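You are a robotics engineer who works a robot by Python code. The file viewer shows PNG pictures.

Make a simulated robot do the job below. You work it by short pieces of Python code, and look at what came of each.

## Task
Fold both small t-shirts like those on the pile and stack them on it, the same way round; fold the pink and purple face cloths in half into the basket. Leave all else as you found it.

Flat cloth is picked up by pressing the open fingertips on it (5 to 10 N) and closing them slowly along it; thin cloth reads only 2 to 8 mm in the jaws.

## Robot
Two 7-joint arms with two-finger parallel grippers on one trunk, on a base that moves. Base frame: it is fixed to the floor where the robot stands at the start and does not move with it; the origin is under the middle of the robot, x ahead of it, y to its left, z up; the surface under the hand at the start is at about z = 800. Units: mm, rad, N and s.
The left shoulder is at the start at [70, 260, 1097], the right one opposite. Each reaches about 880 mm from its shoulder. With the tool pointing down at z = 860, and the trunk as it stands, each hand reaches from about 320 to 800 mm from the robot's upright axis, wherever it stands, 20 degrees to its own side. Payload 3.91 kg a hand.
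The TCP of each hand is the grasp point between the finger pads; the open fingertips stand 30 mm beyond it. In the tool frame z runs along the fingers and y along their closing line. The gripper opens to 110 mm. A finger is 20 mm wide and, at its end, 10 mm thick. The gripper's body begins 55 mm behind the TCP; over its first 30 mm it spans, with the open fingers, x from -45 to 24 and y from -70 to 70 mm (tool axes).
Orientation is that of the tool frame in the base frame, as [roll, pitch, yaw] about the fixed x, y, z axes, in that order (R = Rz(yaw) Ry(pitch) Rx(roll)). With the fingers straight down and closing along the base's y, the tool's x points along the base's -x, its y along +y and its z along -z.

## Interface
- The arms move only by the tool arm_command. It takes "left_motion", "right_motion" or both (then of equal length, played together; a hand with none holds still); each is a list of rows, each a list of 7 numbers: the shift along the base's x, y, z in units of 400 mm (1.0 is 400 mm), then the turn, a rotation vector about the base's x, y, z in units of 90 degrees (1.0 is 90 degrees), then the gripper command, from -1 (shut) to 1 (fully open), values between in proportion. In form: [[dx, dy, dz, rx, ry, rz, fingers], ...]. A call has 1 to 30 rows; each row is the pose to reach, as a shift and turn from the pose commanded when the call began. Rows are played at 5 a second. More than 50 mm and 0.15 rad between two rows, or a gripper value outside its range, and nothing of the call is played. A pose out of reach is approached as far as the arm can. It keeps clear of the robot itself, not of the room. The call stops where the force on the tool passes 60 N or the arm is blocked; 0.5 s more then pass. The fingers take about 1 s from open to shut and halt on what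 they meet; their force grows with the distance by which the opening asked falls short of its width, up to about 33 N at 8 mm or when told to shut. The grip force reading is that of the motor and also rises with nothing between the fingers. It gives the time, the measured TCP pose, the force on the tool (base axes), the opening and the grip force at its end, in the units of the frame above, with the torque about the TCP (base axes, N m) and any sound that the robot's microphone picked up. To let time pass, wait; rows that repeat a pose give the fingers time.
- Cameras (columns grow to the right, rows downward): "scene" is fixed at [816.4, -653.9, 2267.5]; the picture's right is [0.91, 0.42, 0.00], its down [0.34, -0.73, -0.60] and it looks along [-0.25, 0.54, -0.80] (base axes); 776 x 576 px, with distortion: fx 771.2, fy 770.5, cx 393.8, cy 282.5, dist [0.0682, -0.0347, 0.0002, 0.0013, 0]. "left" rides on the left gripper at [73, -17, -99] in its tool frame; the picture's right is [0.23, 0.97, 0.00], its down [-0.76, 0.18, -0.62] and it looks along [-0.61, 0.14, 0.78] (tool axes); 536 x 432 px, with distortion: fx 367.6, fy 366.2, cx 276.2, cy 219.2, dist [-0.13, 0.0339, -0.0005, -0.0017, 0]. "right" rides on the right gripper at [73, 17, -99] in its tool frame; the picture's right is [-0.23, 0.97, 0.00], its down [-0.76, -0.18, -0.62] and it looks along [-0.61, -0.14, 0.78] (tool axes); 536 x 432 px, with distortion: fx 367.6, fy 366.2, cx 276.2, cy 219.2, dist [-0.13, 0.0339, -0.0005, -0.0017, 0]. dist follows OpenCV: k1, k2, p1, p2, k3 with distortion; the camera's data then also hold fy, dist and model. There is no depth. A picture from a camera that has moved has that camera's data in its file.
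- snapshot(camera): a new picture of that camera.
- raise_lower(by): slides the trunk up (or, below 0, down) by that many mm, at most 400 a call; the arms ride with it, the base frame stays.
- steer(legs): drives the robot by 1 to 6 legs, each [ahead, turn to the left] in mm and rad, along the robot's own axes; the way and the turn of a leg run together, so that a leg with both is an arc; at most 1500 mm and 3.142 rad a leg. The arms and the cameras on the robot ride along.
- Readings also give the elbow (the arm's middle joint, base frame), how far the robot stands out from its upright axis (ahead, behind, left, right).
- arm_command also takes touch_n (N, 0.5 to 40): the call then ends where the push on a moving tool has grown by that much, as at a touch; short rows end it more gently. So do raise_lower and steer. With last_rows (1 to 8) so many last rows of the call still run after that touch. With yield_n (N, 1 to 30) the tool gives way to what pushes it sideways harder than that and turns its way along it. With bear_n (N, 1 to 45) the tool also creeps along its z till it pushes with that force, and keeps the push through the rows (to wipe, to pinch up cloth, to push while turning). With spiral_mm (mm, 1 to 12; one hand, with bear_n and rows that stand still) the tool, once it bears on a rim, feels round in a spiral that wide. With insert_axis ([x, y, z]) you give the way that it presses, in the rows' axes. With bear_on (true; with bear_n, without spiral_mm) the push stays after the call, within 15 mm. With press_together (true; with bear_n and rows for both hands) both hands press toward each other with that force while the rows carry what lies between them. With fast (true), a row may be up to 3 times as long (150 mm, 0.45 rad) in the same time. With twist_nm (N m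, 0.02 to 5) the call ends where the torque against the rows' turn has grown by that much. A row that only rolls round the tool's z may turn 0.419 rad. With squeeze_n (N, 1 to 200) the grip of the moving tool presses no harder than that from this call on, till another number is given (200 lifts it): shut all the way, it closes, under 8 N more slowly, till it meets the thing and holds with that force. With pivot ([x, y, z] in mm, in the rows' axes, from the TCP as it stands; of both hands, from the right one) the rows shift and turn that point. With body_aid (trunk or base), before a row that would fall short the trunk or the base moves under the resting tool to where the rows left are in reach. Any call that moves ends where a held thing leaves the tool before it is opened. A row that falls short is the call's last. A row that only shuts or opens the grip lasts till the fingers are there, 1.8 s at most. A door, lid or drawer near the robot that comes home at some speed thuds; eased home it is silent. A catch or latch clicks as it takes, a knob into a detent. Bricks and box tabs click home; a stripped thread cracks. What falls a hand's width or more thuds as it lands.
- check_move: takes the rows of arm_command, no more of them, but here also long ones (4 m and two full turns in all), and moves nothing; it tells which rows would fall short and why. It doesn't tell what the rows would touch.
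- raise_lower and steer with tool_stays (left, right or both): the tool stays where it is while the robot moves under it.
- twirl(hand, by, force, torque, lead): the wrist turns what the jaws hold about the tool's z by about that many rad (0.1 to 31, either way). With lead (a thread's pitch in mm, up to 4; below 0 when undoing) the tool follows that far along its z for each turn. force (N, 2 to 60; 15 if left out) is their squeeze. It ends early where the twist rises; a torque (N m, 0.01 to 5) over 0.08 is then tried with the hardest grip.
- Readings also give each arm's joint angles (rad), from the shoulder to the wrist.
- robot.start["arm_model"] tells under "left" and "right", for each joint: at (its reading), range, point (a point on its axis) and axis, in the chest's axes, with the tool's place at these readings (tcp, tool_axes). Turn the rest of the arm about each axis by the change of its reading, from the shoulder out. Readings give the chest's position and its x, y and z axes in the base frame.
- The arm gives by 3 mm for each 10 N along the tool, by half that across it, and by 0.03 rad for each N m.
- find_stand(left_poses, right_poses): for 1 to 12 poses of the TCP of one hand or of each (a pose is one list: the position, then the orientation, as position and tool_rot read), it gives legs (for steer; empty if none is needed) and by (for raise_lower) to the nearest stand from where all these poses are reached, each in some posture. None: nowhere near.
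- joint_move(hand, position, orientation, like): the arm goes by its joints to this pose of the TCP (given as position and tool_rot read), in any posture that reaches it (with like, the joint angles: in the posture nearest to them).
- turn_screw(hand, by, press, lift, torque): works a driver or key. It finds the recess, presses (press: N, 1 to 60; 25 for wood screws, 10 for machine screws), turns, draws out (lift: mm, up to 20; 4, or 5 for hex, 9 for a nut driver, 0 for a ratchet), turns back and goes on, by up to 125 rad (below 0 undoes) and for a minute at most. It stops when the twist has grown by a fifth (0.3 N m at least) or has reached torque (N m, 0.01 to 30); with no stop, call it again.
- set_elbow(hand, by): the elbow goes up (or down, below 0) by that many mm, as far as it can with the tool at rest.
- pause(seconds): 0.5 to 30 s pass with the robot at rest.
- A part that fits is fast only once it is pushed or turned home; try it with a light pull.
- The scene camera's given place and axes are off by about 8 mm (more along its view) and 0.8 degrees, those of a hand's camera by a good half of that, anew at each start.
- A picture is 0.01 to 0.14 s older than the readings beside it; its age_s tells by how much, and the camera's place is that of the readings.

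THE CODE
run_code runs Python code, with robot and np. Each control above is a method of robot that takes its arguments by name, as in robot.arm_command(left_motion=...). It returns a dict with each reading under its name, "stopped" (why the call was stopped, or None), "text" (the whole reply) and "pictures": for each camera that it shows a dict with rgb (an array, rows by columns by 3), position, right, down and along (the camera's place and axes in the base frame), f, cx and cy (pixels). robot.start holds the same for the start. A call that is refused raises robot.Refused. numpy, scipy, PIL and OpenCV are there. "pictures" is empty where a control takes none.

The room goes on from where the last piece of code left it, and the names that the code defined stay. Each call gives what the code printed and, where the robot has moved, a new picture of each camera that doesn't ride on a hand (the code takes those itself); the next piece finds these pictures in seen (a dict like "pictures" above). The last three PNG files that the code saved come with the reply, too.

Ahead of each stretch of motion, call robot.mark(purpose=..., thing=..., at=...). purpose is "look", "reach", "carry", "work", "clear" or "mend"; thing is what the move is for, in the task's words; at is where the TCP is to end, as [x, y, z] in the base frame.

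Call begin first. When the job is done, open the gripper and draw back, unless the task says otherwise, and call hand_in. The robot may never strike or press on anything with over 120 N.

Request:
begin()

```text
The code runs in /workdir/runs/start0.
time: 0.0
left_position: [384.1, 503.3, 912.4]
left_tool_rot: [-3.142, 0.0, -3.142]
left_wrist_force: [0.0, 0.0, 0.0]
left_moment: [0.0, 0.0, 0.0]
left_width: 110.2
left_grip_force: 0.1
left_joint angles: [-0.374, 2.255, -0.007, 2.096, -0.866, 0.332, 2.351]
left_elbow: [186.0, 554.0, 1308.0]
right_position: [386.0, -21.8, 1043.2]
right_tool_rot: [3.142, 0.0, -3.14]
right_wrist_force: [0.0, 0.0, 0.0]
right_moment: [0.0, 0.0, 0.0]
right_width: 110.2
right_grip_force: 0.1
right_joint angles: [2.562, 0.028, -2.065, 2.019, -0.707, 0.707, -2.655]
right_elbow: [290.0, -244.0, 1406.0]
trunk travel left (down, up): [-607.0, 333.0]
robot x, y, heading: [0.2, -0.5, -0.003]
stands out: [440.0, 280.0, 640.0, 330.0]
chest position: [0.1, 0.2, 1097.0]
chest axes: [[1.0, 0.0, -0.0001], [0.0, 1.0, -0.0002], [0.0001, 0.0002, 1.0]]
at 0 s; pictures: scene
```

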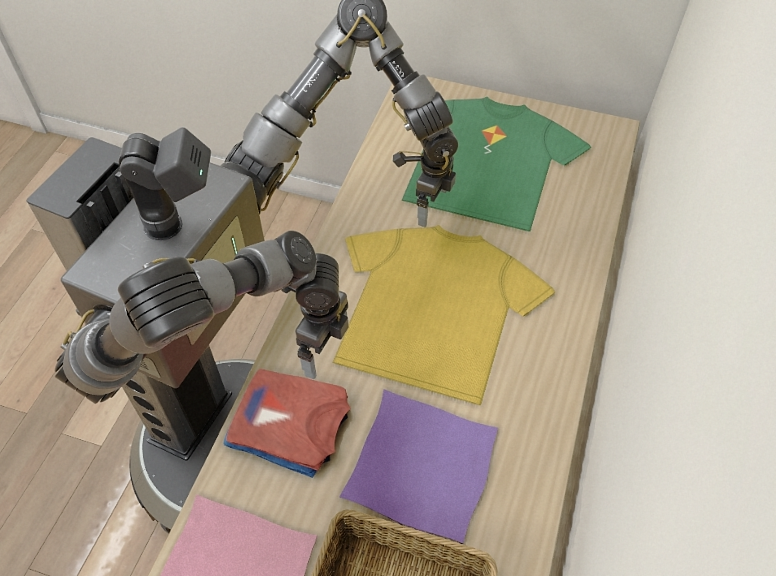

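```python
import cv2, os
from PIL import Image
print(robot.start.keys())
print(robot.start['pictures'].keys())
sc=robot.start['pictures']['scene']
print({k:v for k,v in sc.items() if k!='rgb'})
def save(img,name,s=1):
    im=Image.fromarray(img.astype(np.uint8))
    if s!=1: im=im.resize((int(im.width*s),int(im.height*s)),Image.LANCZOS)
    im.save(name)
save(sc['rgb'],'scene0.png',2)
L=robot.snapshot(camera='left'); R=robot.snapshot(camera='right')
print(L.keys())
l=L['pictures']['left']; r=R['pictures']['right']
print({k:v for k,v in l.items() if k!='rgb'})
save(l['rgb'],'l0.png',2); save(r['rgb'],'r0.png',2)
print(robot.start['arm_model'])
```

```text
dict_keys(['stopped', 'text', 'time', 'left_position', 'left_tool_rot', 'left_wrist_force', 'left_moment', 'left_width', 'left_grip_force', 'left_joint angles', 'left_elbow', 'right_position', 'right_tool_rot', 'right_wrist_force', 'right_moment', 'right_width', 'right_grip_force', 'right_joint angles', 'right_elbow', 'trunk travel left (down, up)', 'robot x, y, heading', 'stands out', 'chest position', 'chest axes', 'pictures', 'arm_model'])
dict_keys(['scene', 'right', 'left'])
{'position': array([ 816.4, -653.9, 2267.5]), 'right': array([0.9062, 0.4229, 0.    ]), 'down': array([ 0.3384, -0.7251, -0.5998]), 'along': array([-0.2536,  0.5435, -0.8002]), 'f': 771.2, 'cx': 393.8, 'cy': 282.5, 'fy': 770.5, 'dist': array([ 0.0682, -0.0347,  0.0002,  0.0013,  0.    ]), 'model': 'radial', 'age_s': 0.064}
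dict_keys(['stopped', 'text', 'taken', 'pictures'])
{'position': array([ 311.2,  486. , 1011. ]), 'right': array([-0.2261,  0.9741, -0.0018]), 'down': array([0.7617, 0.1779, 0.6229]), 'along': array([ 0.6072,  0.1395, -0.7822]), 'f': 367.6, 'cx': 276.2, 'cy': 219.2, 'fy': 366.2, 'dist': array([-0.13  ,  0.0339, -0.0005, -0.0017,  0.    ]), 'model': 'radial', 'age_s': 0.039}
{'left': {'at': [-0.37263, 2.25479, -0.00628, 2.09544, -0.86499, 0.33109, 2.35043], 'range': [[-1.15192, 2.96706], [-0.40143, 2.56563], [-2.56563, 2.56563], [0.03491, 2.51327], [-1.46608, 1.46608], [-2.00713, 2.00713], [-3.00197, 3.00197]], 'point': [[69.9, 187.5, 0.1], [69.9, 259.9, 0.1], [96.0, 347.9, 67.0], [185.7, 553.3, 211.5], [366.3, 484.9, 79.1], [384.0, 502.8, 5.8], [384.0, 502.8, -49.2]], 'axis': [[0.0, -1.0, -0.0002], [0.9314, 0.0001, -0.3639], [-0.23, -0.775, -0.5887], [-0.288, 0.632, -0.7195], [-0.6647, -0.6728, -0.3249], [-0.7115, 0.7027, 0.0005], [0.0004, -0.0002, 1.0]], 'slides': [False, False, False, False, False, False, False], 'tcp': [383.9, 502.9, -184.2], 'tool_axes': [[-1.0, -0.0005, 0.0004], [-0.0005, 1.0, 0.0002], [-0.0004, 0.0002, -1.0]]}, 'right': {'at': [2.56214, 0.0281, -2.06438, 2.01952, -0.70721, 0.70738, -2.65447], 'range': [[-1.15192, 2.96706], [-0.40143, 2.56563], [-2.56563, 2.56563], [0.03491, 2.51327], [-1.46608, 1.46608], [-2.00713, 2.00713], [-3.00197, 3.00197]], 'point': [[69.9, -188.0, 0.0], [69.9, -260.4, 0.0], [132.0, -263.6, 95.0], [289.7, -243.8, 309.2], [341.1, -45.8, 195.2], [385.6, -22.2, 136.3], [385.7, -22.2, 81.3]], 'axis': [[0.0, -1.0, -0.0002], [0.8368, 0.0001, -0.5475], [0.5473, -0.0284, 0.8365], [-0.7296, 0.4735, 0.4934], [0.671, 0.3564, 0.6502], [-0.4689, 0.8832, -0.0002], [0.0006, 0.0, -1.0]], 'slides': [False, False, False, False, False, False, False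], 'tcp': [385.7, -22.2, -53.7], 'tool_axes': [[-1.0, -0.0009, -0.0006], [-0.0009, 1.0, 0.0], [0.0006, 0.0, -1.0]]}}
at 0 s; pictures: scene0.png, l0.png, r0.png
```

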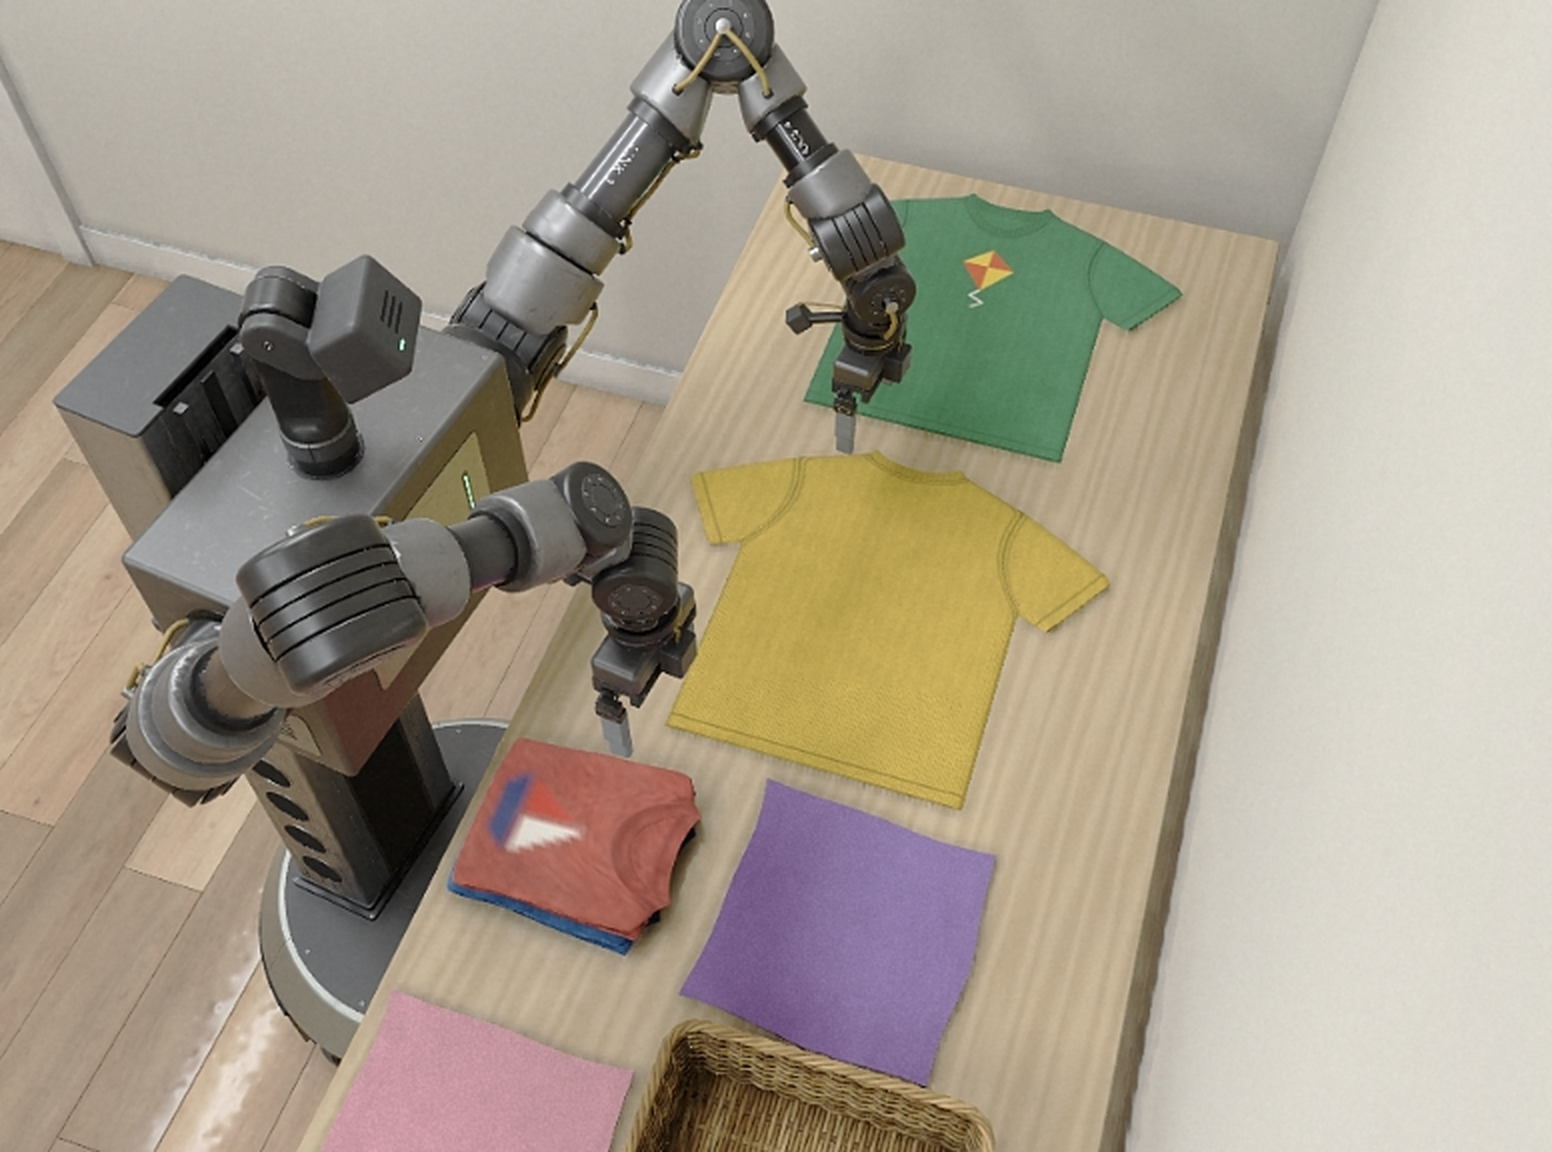

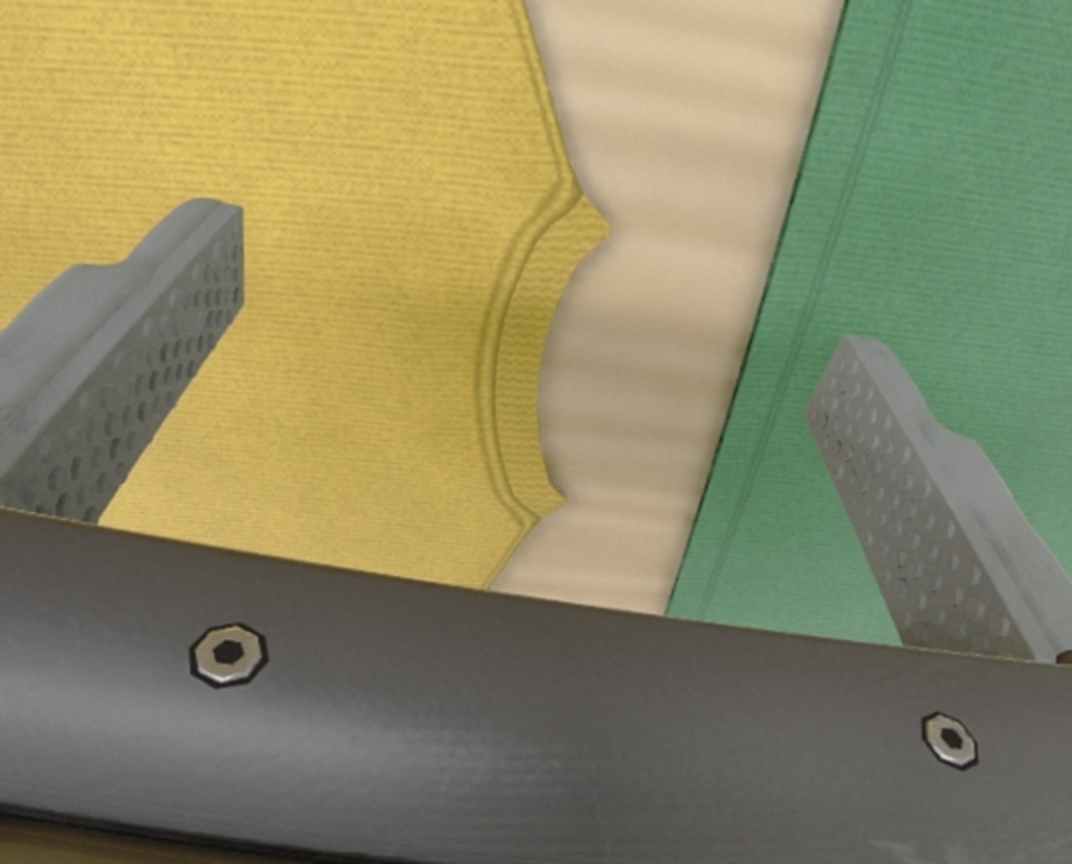

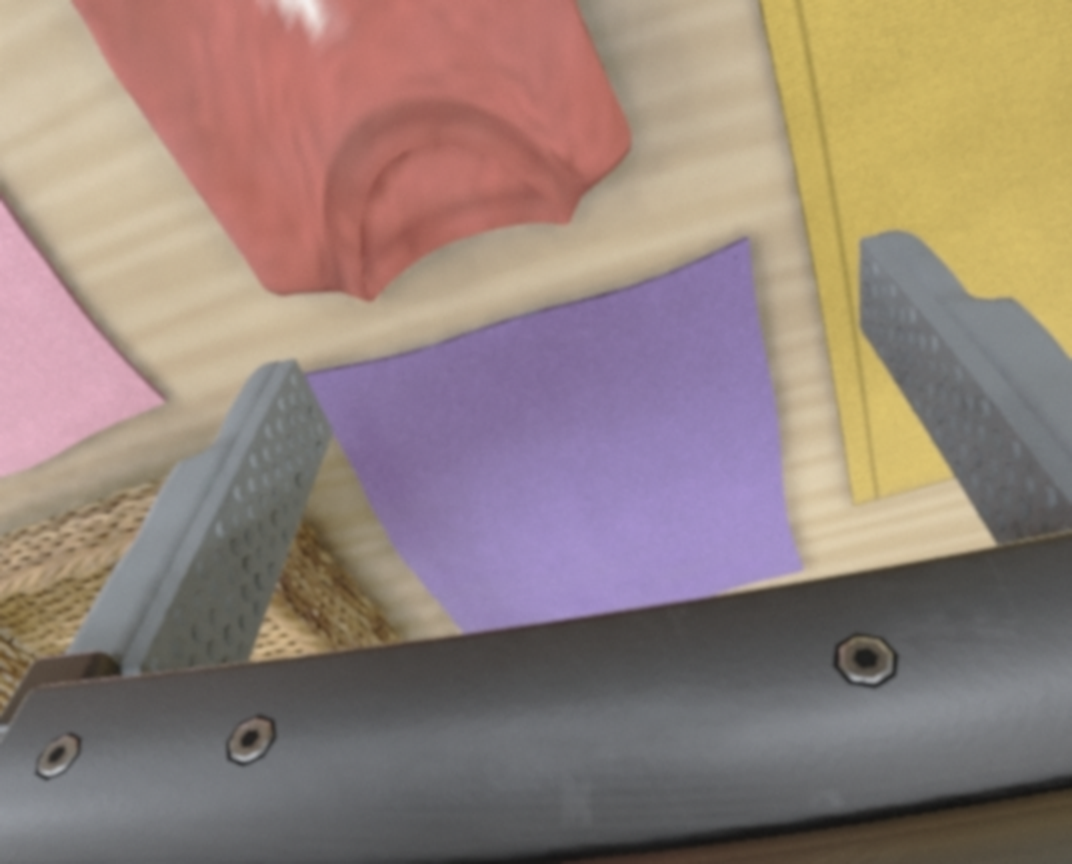

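```python
from PIL import ImageDraw
def cam_mats(p):
    Rm=np.array([p['right'],p['down'],p['along']],float)
    K=np.array([[p['f'],0,p['cx']],[0,p.get('fy',p['f']),p['cy']],[0,0,1]])
    return Rm,np.array(p['position'],float),K,np.array(p['dist'],float)
def proj(p,P):
    Rm,C,K,d=cam_mats(p)
    P=np.asarray(P,float).reshape(-1,3)
    Q=(P-C)@Rm.T
    x=Q[:,0]/Q[:,2];y=Q[:,1]/Q[:,2];r2=x*x+y*y
    k1,k2,p1,p2,k3=d
    rad=1+k1*r2+k2*r2**2+k3*r2**3
    xd=x*rad+2*p1*x*y+p2*(r2+2*x*x); yd=y*rad+p1*(r2+2*y*y)+2*p2*x*y
    uv=np.stack([K[0,0]*xd+K[0,2],K[1,1]*yd+K[1,2]],1)
    uv[(Q[:,2]<=0)|(r2>2.0)]=-1e4
    return uv
def ray(p,uv):
    Rm,C,K,d=cam_mats(p)
    n=cv2.undistortPointsIter(np.asarray(uv,float).reshape(-1,1,2),K,d,None,None,(3,50,1e-9)).reshape(-1,2)
    D=np.c_[n,np.ones(len(n))]@Rm
    return C,D
def bp(p,uv,z=800):
    C,D=ray(p,uv)
    t=(z-C[2])/D[:,2]
    return C+D*t[:,None]
def tri(ps,uvs):
    A=np.zeros((3,3));b=np.zeros(3)
    for p,uv in zip(ps,uvs):
        C,D=ray(p,uv);d=D[0]/np.linalg.norm(D[0]);M=np.eye(3)-np.outer(d,d);A+=M;b+=M@C
    return np.linalg.solve(A,b)
def top(p,xr,yr,z=800,s=1.0,grid=50,name=None,pts=None):
    # image: up = +x, left = +y
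    xs=np.arange(xr[1],xr[0],-1/s); ys=np.arange(yr[1],yr[0],-1/s)
    Y,X=np.meshgrid(ys,xs)
    uv=proj(p,np.c_[X.ravel(),Y.ravel(),np.full(X.size,z)]).astype(np.float32)
    im=cv2.remap(p['rgb'],uv[:,0].reshape(X.shape),uv[:,1].reshape(X.shape),cv2.INTER_CUBIC)
    raw=im.copy()
    if grid:
        ov=im.copy()
        for x in range(int(np.ceil(xr[0]/grid))*grid,int(xr[1])+1,grid):
            r_=int(round((xr[1]-x)*s)); cv2.line(ov,(0,r_),(im.shape[1],r_),(0,0,0),1)
        for y in range(int(np.ceil(yr[0]/grid))*grid,int(yr[1])+1,grid):
            c=int(round((yr[1]-y)*s)); cv2.line(ov,(c,0),(c,im.shape[0]),(0,0,0),1)
        im=cv2.addWeighted(im,0.8,ov,0.2,0)
        g=grid if grid*s>=45 else grid*2
        for x in range(int(np.ceil(xr[0]/g))*g,int(xr[1])+1,g):
            r_=int(round((xr[1]-x)*s)); cv2.putText(im,str(x),(2,r_-2),0,0.42,(255,0,0),1,cv2.LINE_AA)
        for y in range(int(np.ceil(yr[0]/g))*g,int(yr[1])+1,g):
            c=int(round((yr[1]-y)*s)); cv2.putText(im,str(y),(c+2,12),0,0.42,(0,0,255),1,cv2.LINE_AA)
    if pts is not None:
        for q in pts: cv2.circle(im,(int(round((yr[1]-q[1])*s)),int(round((xr[1]-q[0])*s))),4,(255,0,255),1,cv2.LINE_AA)
    if name: save(im,name)
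    return raw
top(sc,(150,950),(-600,1150),s=0.9,name='top0.png')
top(r,(200,800),(-350,250),s=1.5,name='topr.png')
top(l,(250,700),(250,750),s=1.5,name='topl.png')
```

```text
at 0 s; pictures: top0.png, topr.png, topl.png
```

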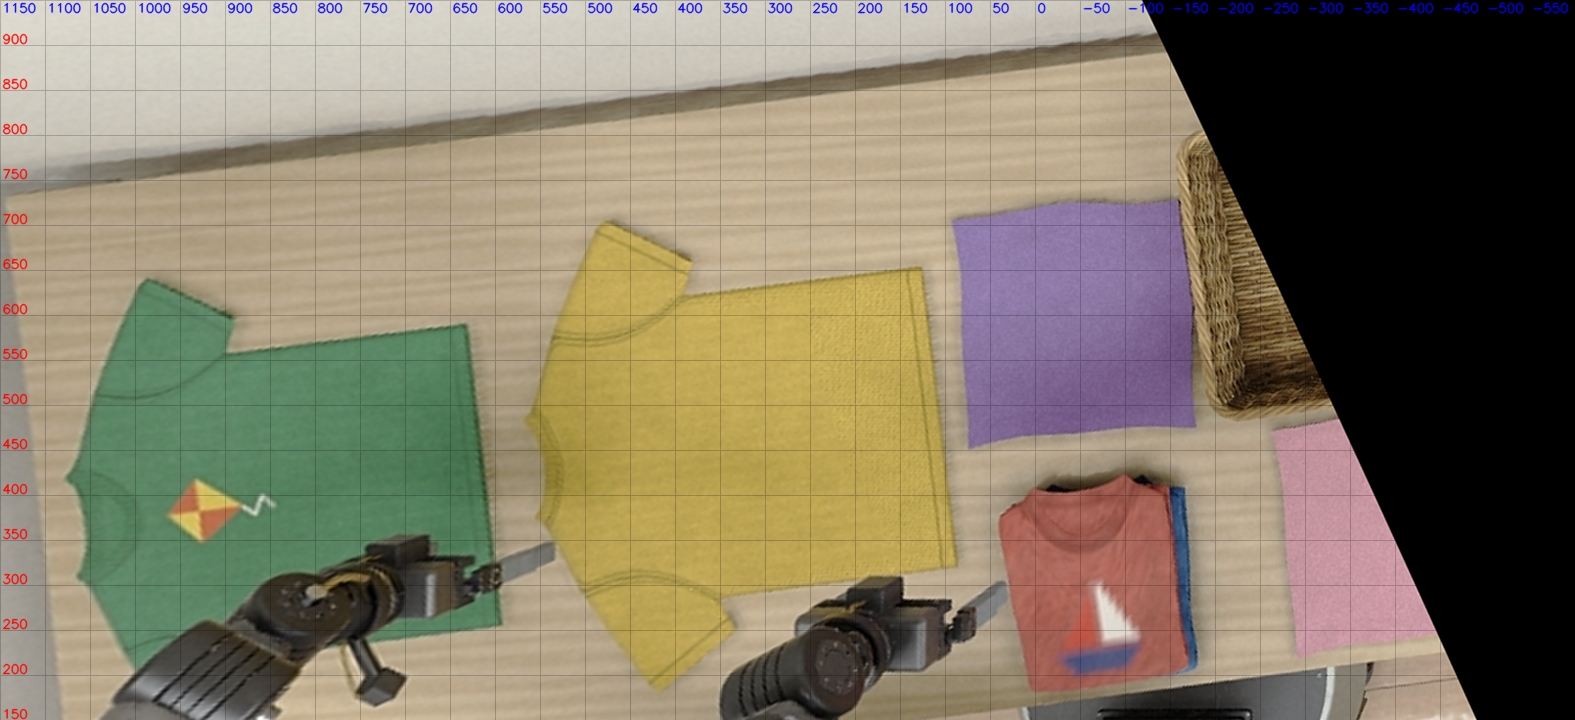

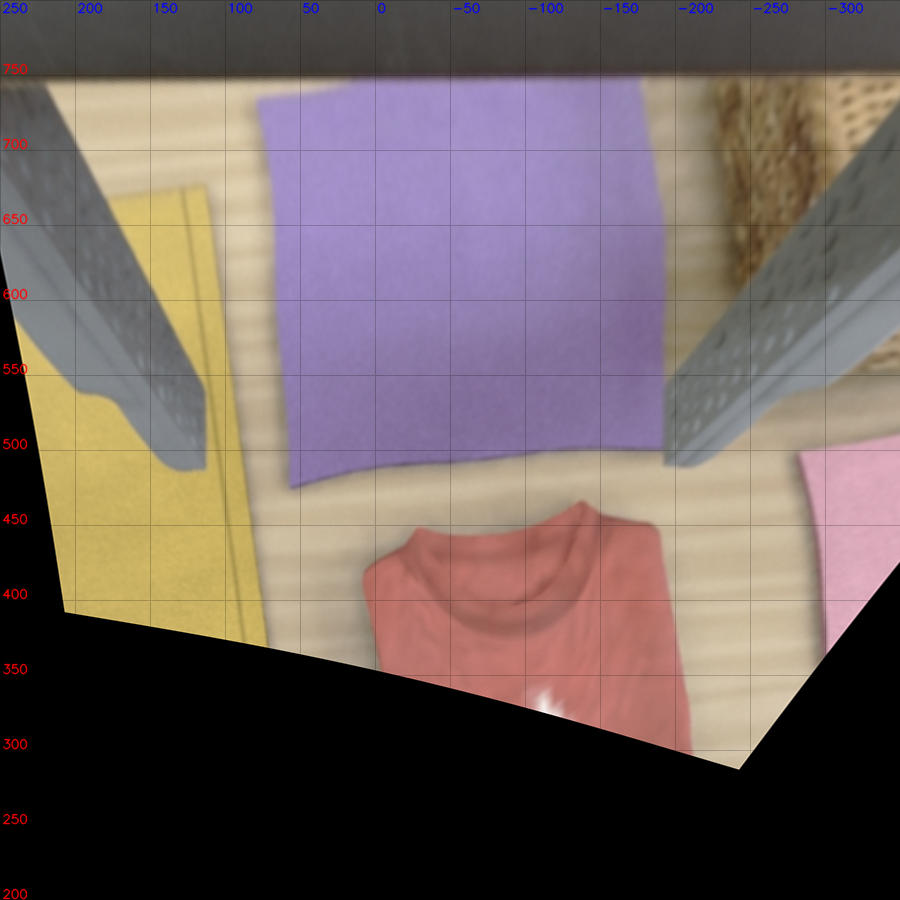

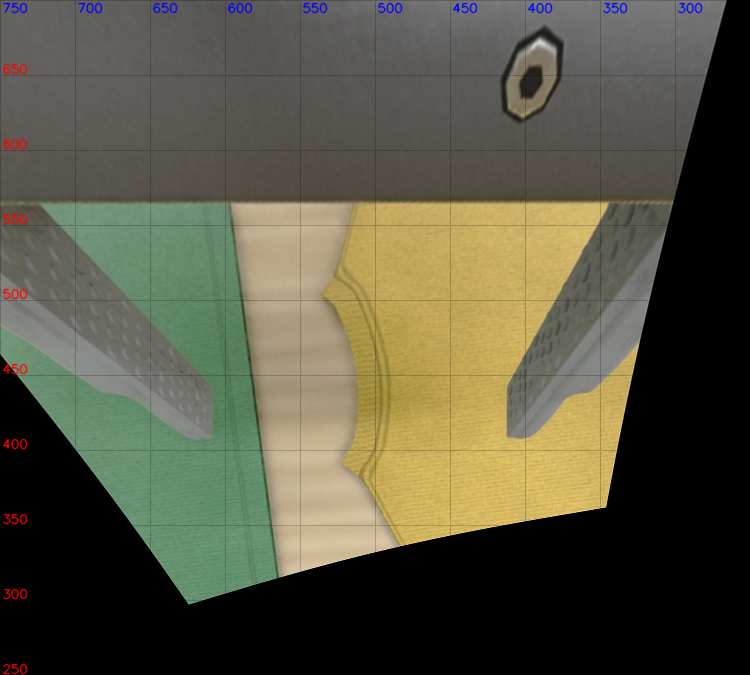

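```python
def avg_snap(cam,n=4):
    ps=[robot.snapshot(camera=cam)['pictures'][cam] for _ in range(n)]
    p=dict(ps[-1]); p['rgb']=np.mean([q['rgb'].astype(float) for q in ps],0).round().astype(np.uint8); return p
def crop(p,x0,y0,x1,y1,s,name,pts=None,tick=10):
    im=cv2.resize(p['rgb'][y0:y1,x0:x1],None,fx=s,fy=s,interpolation=cv2.INTER_CUBIC)
    for x in range((x0//tick+1)*tick,x1,tick):
        c=int((x-x0+0.5)*s); cv2.line(im,(c,0),(c,6),(0,0,255),1)
        if x%(2*tick)==0: cv2.putText(im,str(x),(c-12,18),0,0.4,(0,0,255),1,cv2.LINE_AA)
    for y in range((y0//tick+1)*tick,y1,tick):
        c=int((y-y0+0.5)*s); cv2.line(im,(0,c),(6,c),(255,0,0),1)
        if y%(2*tick)==0: cv2.putText(im,str(y),(8,c+4),0,0.4,(255,0,0),1,cv2.LINE_AA)
    if pts is not None:
        for q in pts: cv2.circle(im,(int((q[0]-x0+0.5)*s),int((q[1]-y0+0.5)*s)),3,(255,0,255),1,cv2.LINE_AA)
    if name: save(im,name)
    return im
sc0=avg_snap('scene'); l0=avg_snap('left'); r0=avg_snap('right')
def tips(pos,w=110):
    return np.array([[pos[0]+a,pos[1]+s*(w/2+b),pos[2]-30] for s in(-1,1) for a in(-10,10) for b in (0,10)])
tl=tips(robot.start['left_position']); tr=tips(robot.start['right_position'])
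crop(sc0,210,300,380,490,6,'c1.png',proj(sc0,tr))
crop(sc0,380,160,500,260,8,'c2.png',proj(sc0,tl))
a=crop(l0,0,0,536,432,1.5,None,proj(l0,tl),tick=20); b=crop(r0,0,0,536,432,1.5,None,proj(r0,tr),tick=20)
save(np.hstack([a,b]),'c3.png')
```

```text
at 0 s; pictures: c1.png, c2.png, c3.png
```

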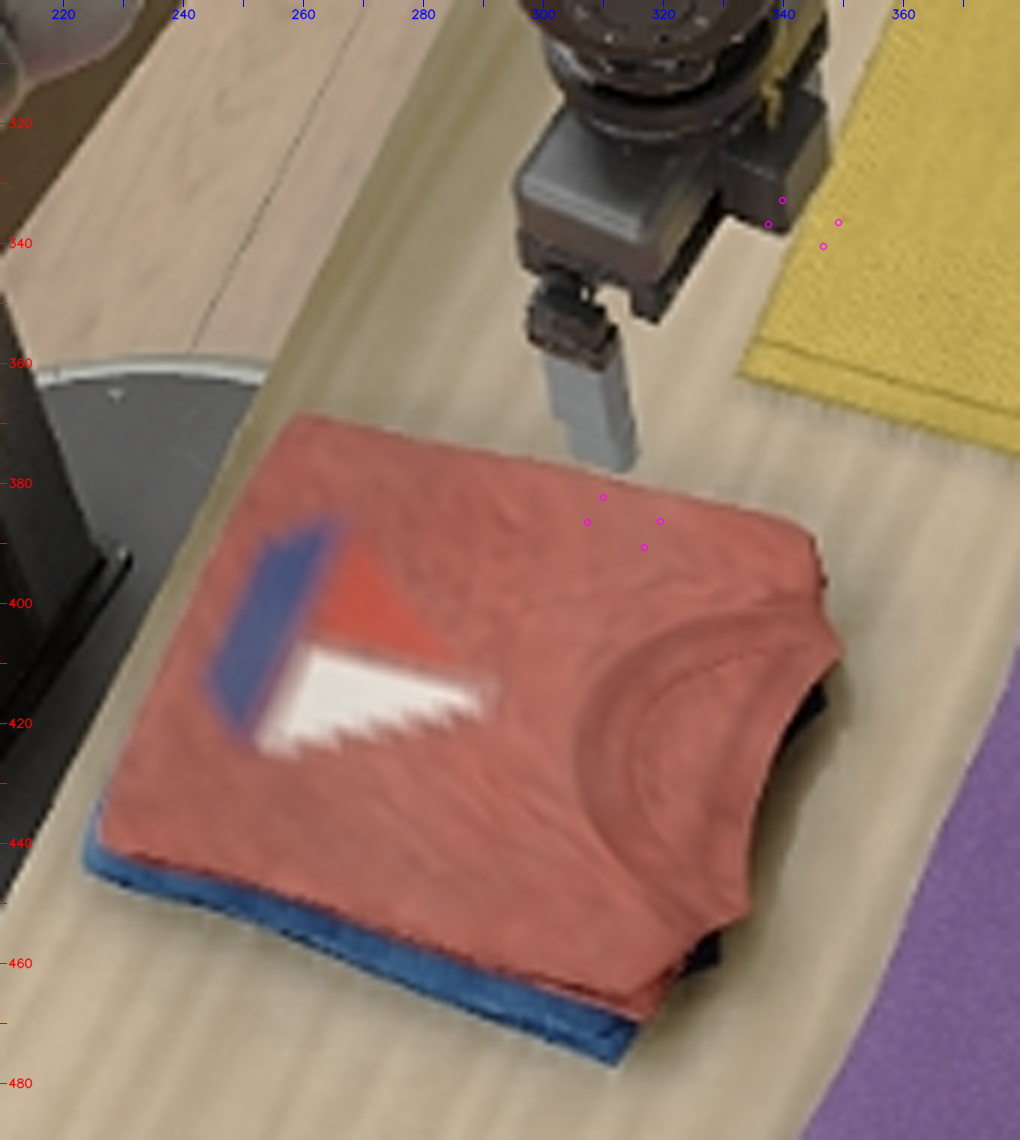

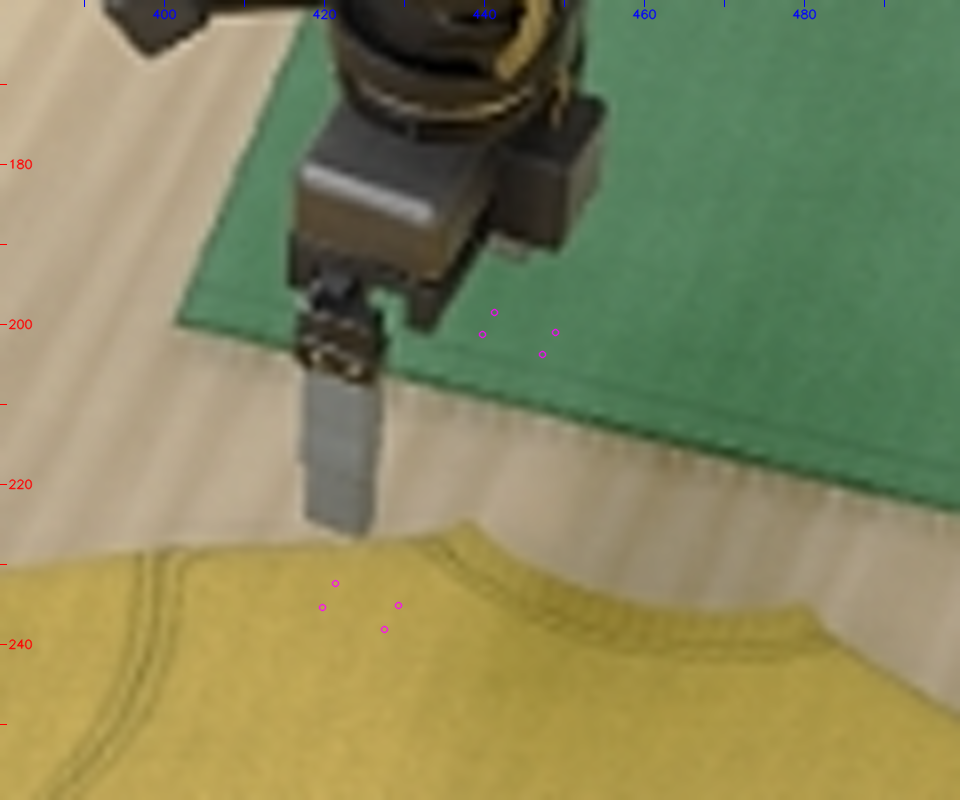

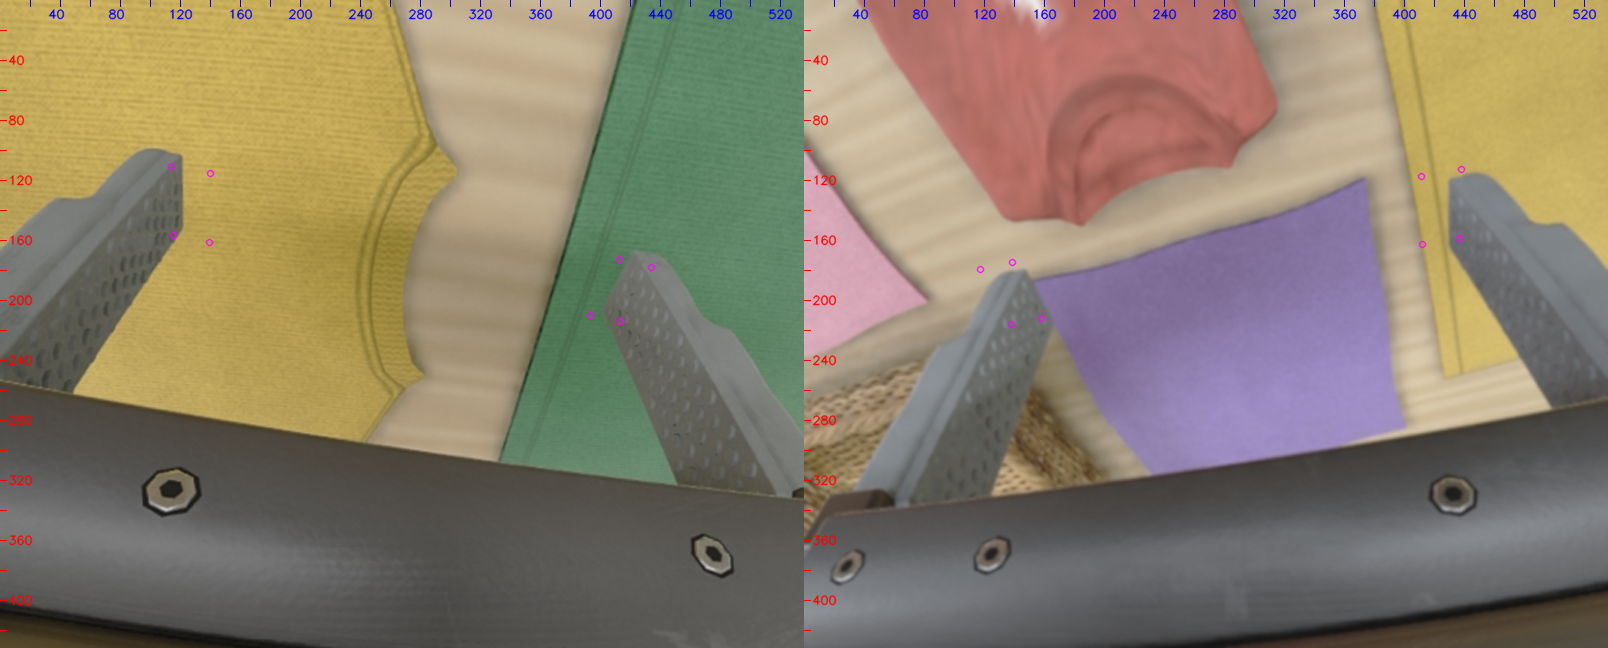

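```python
def patches(p,pts,name,h=12,s=10,cols=5):
    ims=[]
    pad=cv2.copyMakeBorder(p['rgb'],h+2,h+2,h+2,h+2,cv2.BORDER_CONSTANT)
    for i,(u,v) in enumerate(pts):
        M=np.array([[1/s,0,u-h],[0,1/s,v-h]],float)
        im=cv2.warpAffine(p['rgb'],M,(2*h*s,2*h*s),flags=cv2.INTER_CUBIC|cv2.WARP_INVERSE_MAP)
        c=h*s
        for a,b in(((c-14,c),(c-4,c)),((c+4,c),(c+14,c)),((c,c-14),(c,c-4)),((c,c+4),(c,c+14))): cv2.line(im,a,b,(255,0,0),1)
        cv2.putText(im,f'{i}:{u:.1f},{v:.1f}',(3,12),0,0.42,(0,0,255),1,cv2.LINE_AA)
        im[-1]=255; im[:,-1]=255
        ims.append(im)
    while len(ims)%cols: ims.append(np.zeros_like(ims[0]))
    out=np.vstack([np.hstack(ims[i:i+cols]) for i in range(0,len(ims),cols)])
    if name: save(out,name)
    return out
ps=[(384,389),(497.5,427),(340,496),(480.5,404),(316,534.5),(437.7,224.7),(480.5,235),(349.7,409),(334,452),(333,362)]
pr=[(374,118.5),(401,284),(152,186.5),(427,252),(82.5,200.5),(285,110.5),(186,150),(430,119),(430,163),(148,181),(165,215),(125,369.5),(433,329)]
pl=[(305,115),(283,249),(121,104),(121,152),(421,169),(403,207),(114,326),(475,370)]
patches(sc0,ps,'c1.png');patches(r0,pr,'c2.png');patches(l0,pl,'c3.png');
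```

```text
at 0 s; pictures: c1.png, c2.png, c3.png
```

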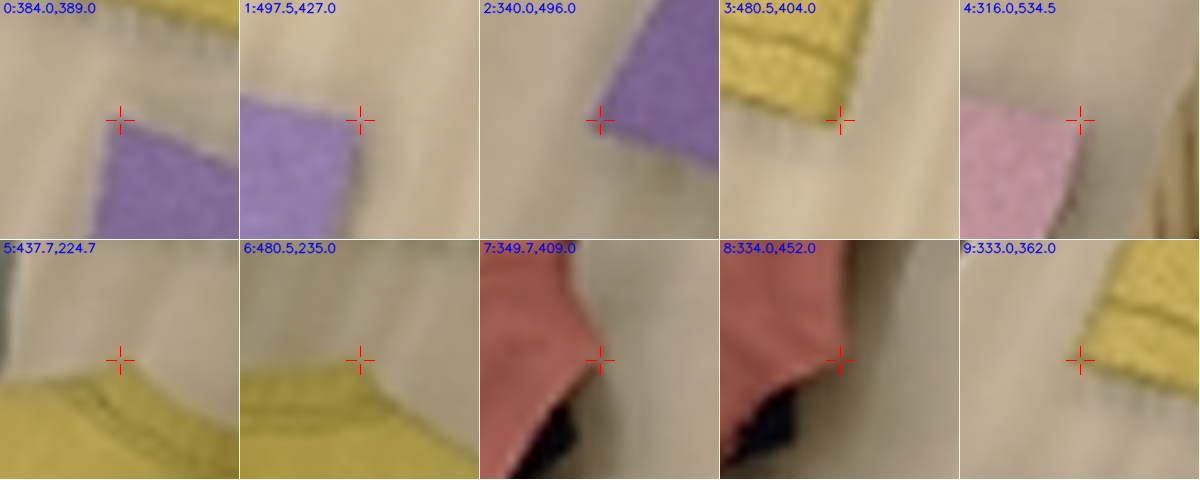

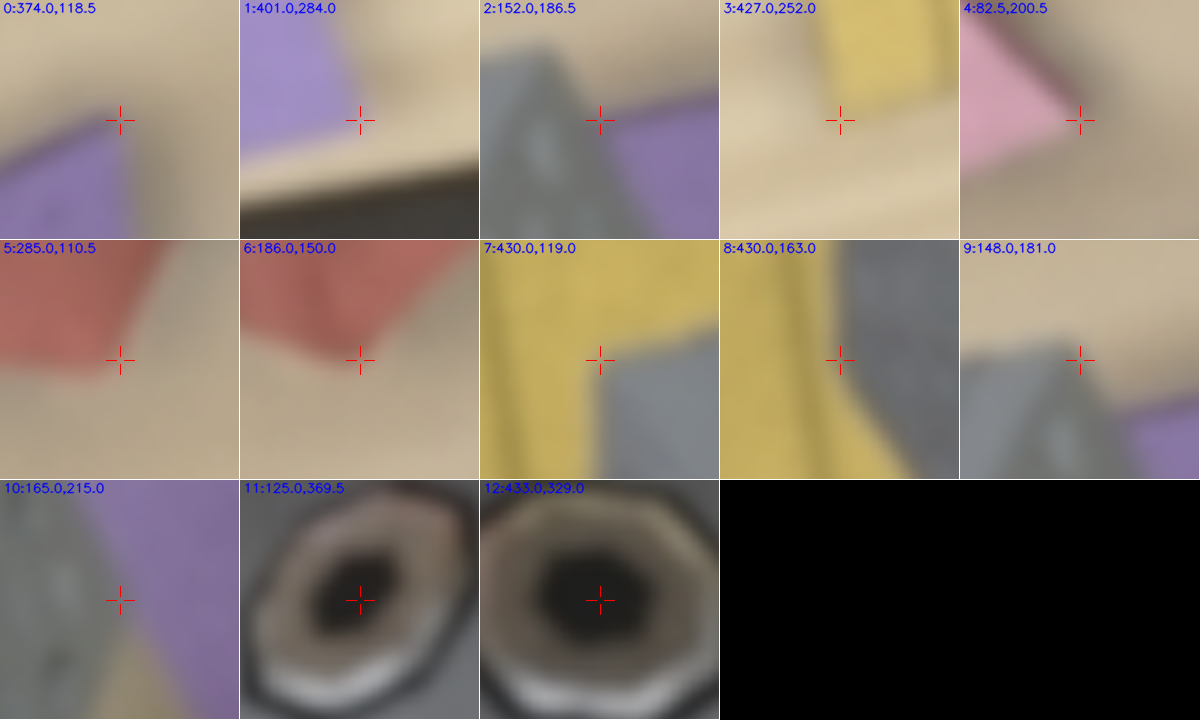

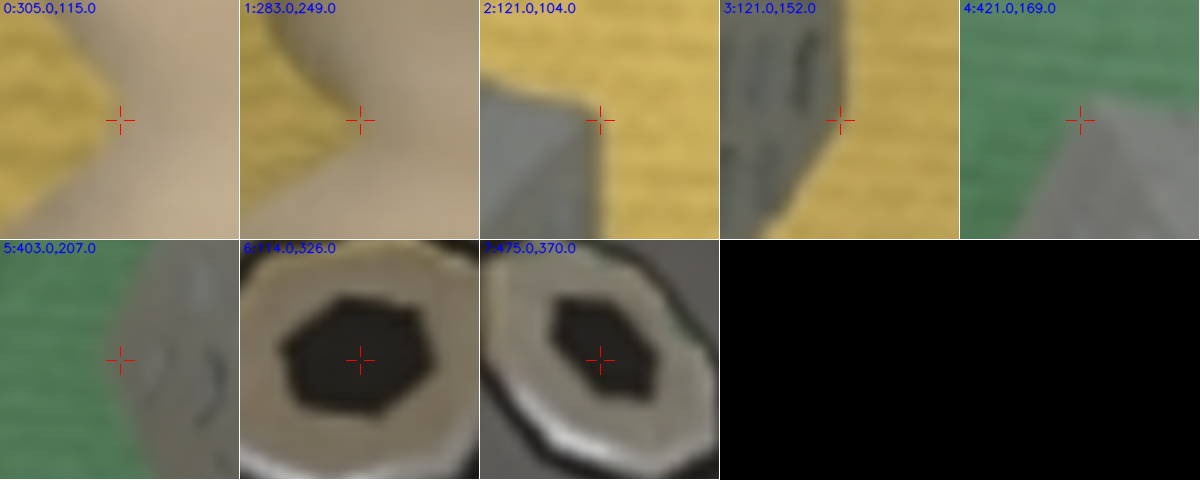

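```python
from scipy.spatial.transform import Rotation as Rot
from scipy.optimize import least_squares
def corr(p,d):
    Rm=np.array([p['right'],p['down'],p['along']],float)
    U,_,Vt=np.linalg.svd(Rm);Rm=U@Vt
    q=dict(p); q['position']=np.array(p['position'])+np.array(d[:3])@Rm
    R2=Rot.from_rotvec(d[3:6]).as_matrix().T@Rm
    q['right'],q['down'],q['along']=R2; return q
def tool_R(rpy): return Rot.from_euler('xyz',rpy).as_matrix()
S0=robot.start
def toolpt(rd,h,t): return np.array(rd[h+'_position'])+tool_R(rd[h+'_tool_rot'])@np.array(t)
# named points: list of (cam, pic, uv)
OBS={
'p_nl':[('scene',sc0,(383.3,388.7)),('right',r0,(374,117.5))],
'p_fl':[('scene',sc0,(497.7,427.3)),('right',r0,(401.5,284.5))],
'p_nr':[('scene',sc0,(339.5,496.5)),('right',r0,(152,186.5))],
'y_hf':[('scene',sc0,(480.3,404.7)),('right',r0,(426.5,252))],
'pk':[('scene',sc0,(316.5,534.7)),('right',r0,(82.5,200.7))],
'y_cn':[('scene',sc0,(437.7,224.7)),('left',l0,(305.3,115.5))],
'y_cf':[('scene',sc0,(480.5,235)),('left',l0,(283.2,249))],
'r1':[('scene',sc0,(349.9,408.7)),('right',r0,(284,112))],
'r2':[('scene',sc0,(334.3,452)),('right',r0,(185.3,151))],
}
ONT={'p_nl':3,'p_fl':3,'p_nr':3,'y_hf':2,'pk':3,'y_cn':2,'y_cf':2}
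ZT_prior=(800,8)
def fit_cal(verbose=True):
    names=list(OBS)
    x0=np.r_[np.zeros(18),800, 9,55,30, 24,20,-65, np.concatenate([bp(OBS[n][0][1],[OBS[n][0][2]])[0] for n in names])]
    def res(x):
        D={'scene':x[0:6],'left':x[6:12],'right':x[12:18]}; zt=x[18]; fx,fy,fz=x[19:22]; sx,sy,sz=x[22:25]
        out=[x[0:3]/[6,6,12],x[3:6]/0.012,x[6:9]/[3,3,6],x[9:12]/0.007,x[12:15]/[3,3,6],x[15:18]/0.007,[(zt-ZT_prior[0])/ZT_prior[1]],[(fx-9)/2,(fy-55.1)/1,(fz-30)/1.5],[(sx-24)/3,(sy-20)/20,(sz+70)/20]]
        for i,n in enumerate(names):
            P=x[25+3*i:28+3*i]
            for c,p,uv in OBS[n]: out.append((proj(corr(p,D[c]),P)[0]-uv)/(0.5 if c=='scene' else 1.2))
            if n in ONT: out.append([(P[2]-zt-ONT[n])/1.5])
        lc=corr(l0,D['left']);rc=corr(r0,D['right']);s_=corr(sc0,D['scene'])
        for h,c,L_ in(('left',lc,[((fx,-fy,fz),(121.3,102.7)),((-fx,-fy,fz),(121.5,152.5)),((fx,fy,fz),(422,166.7)),((-fx,fy,fz),(401,207)),((sx,-sy,sz),(113.8,325.7)),((sx,sy,sz),(475.3,368.8))]),
                      ('right',rc,[((fx,fy,fz),(429.3,118)),((-fx,fy,fz),(429.3,165)),((fx,-fy,fz),(147,179)),((-fx,-fy,fz),(167,216)),((sx,-sy,sz),(124.3,368.8)),((sx,sy,sz),(432.4,328.6))])):
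            for t,uv in L_: out.append((proj(c,toolpt(S0,h,t))[0]-uv)/1.5)
        out.append((proj(s_,toolpt(S0,'left',(0,-fy-7,fz-1)))[0]-(421.2,225.2))/0.8)
        out.append((proj(s_,toolpt(S0,'right',(0,-fy-7,fz-1)))[0]-(309.3,376.6))/0.8)
        return np.concatenate([np.ravel(o) for o in out])
    s=least_squares(res,x0,x_scale='jac')
    x=s.x
    if verbose:
        np.set_printoptions(precision=3,suppress=True,linewidth=160)
        print('cost',s.cost,len(s.fun)); print(x[:18].reshape(3,6)); print('zt',x[18],x[19:25])
        for i,n in enumerate(names): print(n,x[25+3*i:28+3*i].round(1))
        print(np.round(s.fun,1))
    return {'scene':x[0:6],'left':x[6:12],'right':x[12:18]},x[18]
CAL,ZT=fit_cal()
scc=corr(sc0,CAL['scene'])
top(scc,(150,950),(-600,1150),z=ZT+2,s=0.9,name='top0.png');
```

```text
cost 9.277839440025884 96
[[ 1.111  1.067  1.225 -0.013  0.003 -0.004]
 [ 1.001  1.463 10.549 -0.001  0.002  0.001]
 [-5.047 -0.691  0.878  0.004 -0.003  0.005]]
zt 800.8410071417576 [ 10.018  56.251  29.509  24.079  25.588 -65.038]
p_nl [470.3  51.6 803.7]
p_fl [722.1  71.5 804.6]
p_nr [ 494.6 -195.3  802.8]
y_hf [670.6 105.5 802.5]
pk [ 490.  -280.3  805.2]
y_cn [395.7 523.9 803. ]
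y_cf [502.4 537.3 802.2]
r1 [434.6 -31.2 829.5]
r2 [ 449.7 -129.6  831.3]
[ 0.2  0.2  0.1 -1.1  0.3 -0.3  0.3  0.5  1.8 -0.1  0.4  0.1 -1.7 -0.2  0.1  0.5 -0.4  0.7  0.1  0.5  1.2 -0.3  0.   0.3  0.2 -0.3  0.2  0.3  0.2 -0.1  0.2
  0.2  0.  -0.6  0.5  0.3 -0.5 -0.9  0.3 -0.7 -0.1 -0.1  0.   0.3 -0.2  0.1  0.4  0.4 -0.8  0.9  0.7 -0.3 -0.2 -0.4  0.1 -0.7  0.3  0.2  0.7 -0.4  0.2 -0.1
 -0.2 -0.1 -0.2  0.1  0.2  0.1  0.  -0.2  0.3  0.   0.1 -0.1 -0.3 -0.1  0.1  0.  -0.2  0.1  0.1  0.6 -0.1 -0.3  0.1 -0.   0.   0.2 -0.2 -0.   0.  -0.1 -0.
  0.1 -0.2 -0.2]
at 0 s; pictures: top0.png
```

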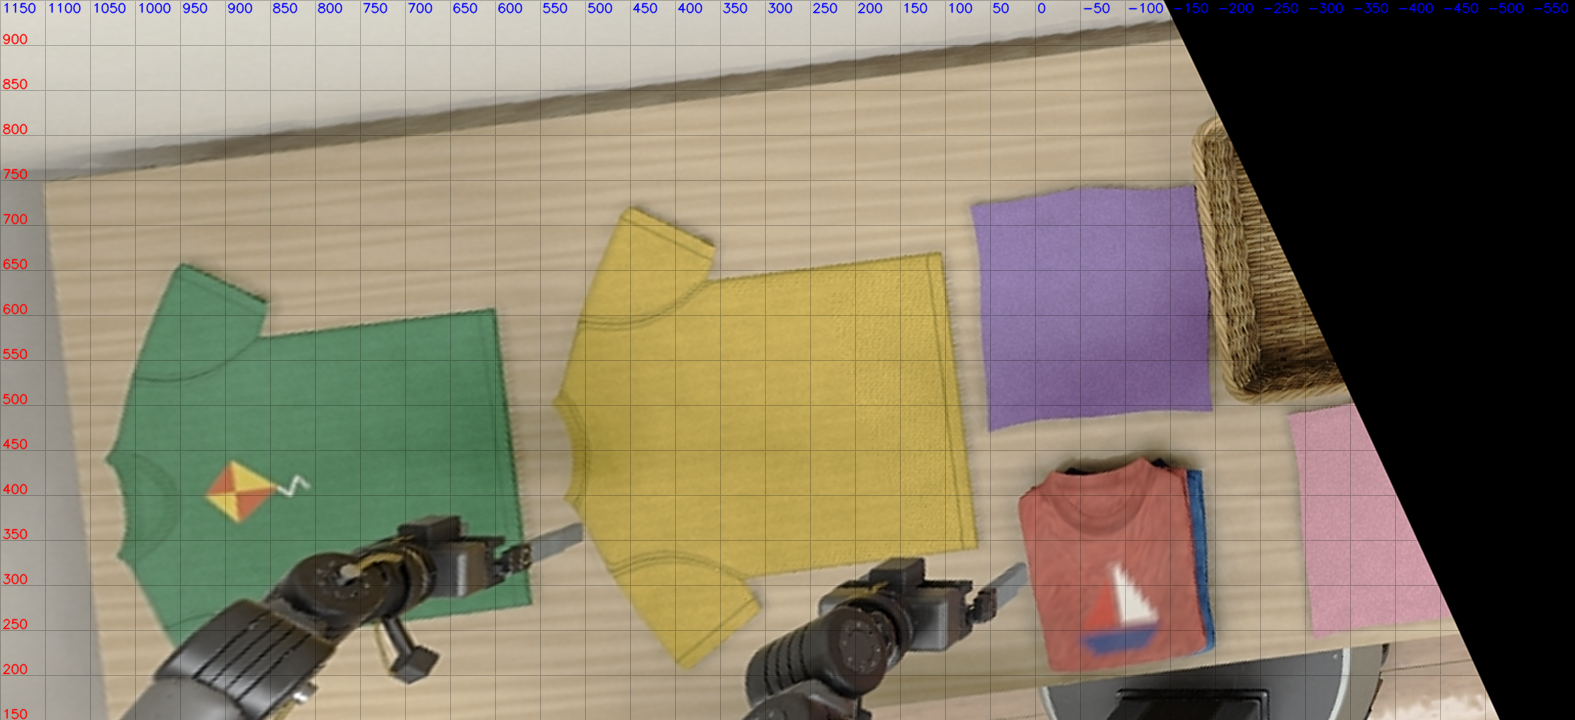

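```python
TH=np.radians(7.2)
RT=np.array([[np.cos(TH),-np.sin(TH),0],[np.sin(TH),np.cos(TH),0],[0,0,1]])
def W(u,v,z=0): return RT@np.array([u,v,z],float)
def T(P): return np.asarray(P,float)@RT
def camT(p):
    q=dict(p)
    for k in('position','right','down','along'): q[k]=np.array(p[k])@RT
    return q
def C(cam,p): return camT(corr(p,CAL[cam]))   # calibrated camera in table frame
sT=C('scene',sc0)
top(sT,(150,950),(-50,1100),z=803,s=1.3,name='top0.png')
top(sT,(180,480),(-300,0),z=830,s=3,name='top1.png',grid=20)
# arm model
AM=S0['arm_model']
def fk(h,q):
    m=AM[h];Rm=np.eye(3);t=np.zeros(3);P=[];A=[]
    for i in range(7):
        a=Rm@np.array(m['axis'][i]);p=Rm@np.array(m['point'][i])+t
        P.append(p);A.append(a)
        Ri=Rot.from_rotvec(a/np.linalg.norm(a)*(q[i]-m['at'][i])).as_matrix()
        Rm=Ri@Rm;t=Ri@(t-p)+p
    return Rm@np.array(m['tcp'])+t, Rm@np.array(m['tool_axes']).T, np.array(P),np.array(A)
for h in('left','right'):
    p,Rm,P,A=fk(h,S0[h+'_joint angles']); print(p,Rm,P)
    p,Rm,P,A=fk(h,np.zeros(7)); print(p,Rm,P,A)
crop(sc0,20,120,300,540,3,'c1.png',tick=20);
```

```text
[ 382.993  502.992 -184.778] [[-1.    -0.001 -0.004]
 [-0.001  1.     0.   ]
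 [ 0.004  0.    -1.   ]] [[ 69.9   187.5     0.1  ]
 [ 69.9   259.9     0.1  ]
 [ 96.098 347.885  66.981]
 [186.005 553.264 211.382]
 [366.299 484.88   78.557]
 [383.777 502.849   5.221]
 [383.579 502.861 -49.779]]
[  69.973  260.193 -877.938] [[-1. -0.  0.]
 [-0.  1.  0.]
 [-0.  0. -1.]] [[  69.9    187.5      0.1  ]
 [  69.905  259.9      0.101]
 [  69.897  259.952 -113.481]
 [ 100.926  259.979 -378.344]
 [  69.97   259.995 -610.436]
 [  69.994  260.057 -687.938]
 [  69.996  260.092 -742.938]] [[ 0. -1. -0.]
 [ 1.  0.  0.]
 [-0. -0.  1.]
 [-0. -1. -0.]
 [ 1. -0.  0.]
 [-0. -1. -0.]
 [-0. -0.  1.]]
[385.99  -22.181 -53.743] [[-1.    -0.001  0.001]
 [-0.001  1.     0.   ]
 [-0.001  0.    -1.   ]] [[  69.9   -188.       0.   ]
 [  69.9   -260.4     -0.   ]
 [ 132.013 -263.589   94.992]
 [ 289.756 -243.771  309.158]
 [ 341.309  -45.813  195.154]
 [ 385.824  -22.234  136.257]
 [ 385.943  -22.218   81.257]]
[  70.04  -260.322 -878.118] [[-1.  0.  0.]
 [ 0.  1. -0.]
 [-0. -0. -1.]] [[  69.9   -188.       0.   ]
 [  69.908 -260.4     -0.027]
 [  69.964 -260.368 -113.568]
 [ 101.017 -260.362 -378.481]
 [  70.122 -260.358 -610.617]
 [  70.162 -260.353 -688.118]
 [  70.108 -260.322 -743.118]] [[ 0. -1. -0.]
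 [-1. -0. -0.]
 [ 0.  0. -1.]
 [ 0. -1. -0.]
 [-1. -0. -0.]
 [ 0. -1.  0.]
 [ 0. -0. -1.]]
at 0 s; pictures: top0.png, top1.png, c1.png
```

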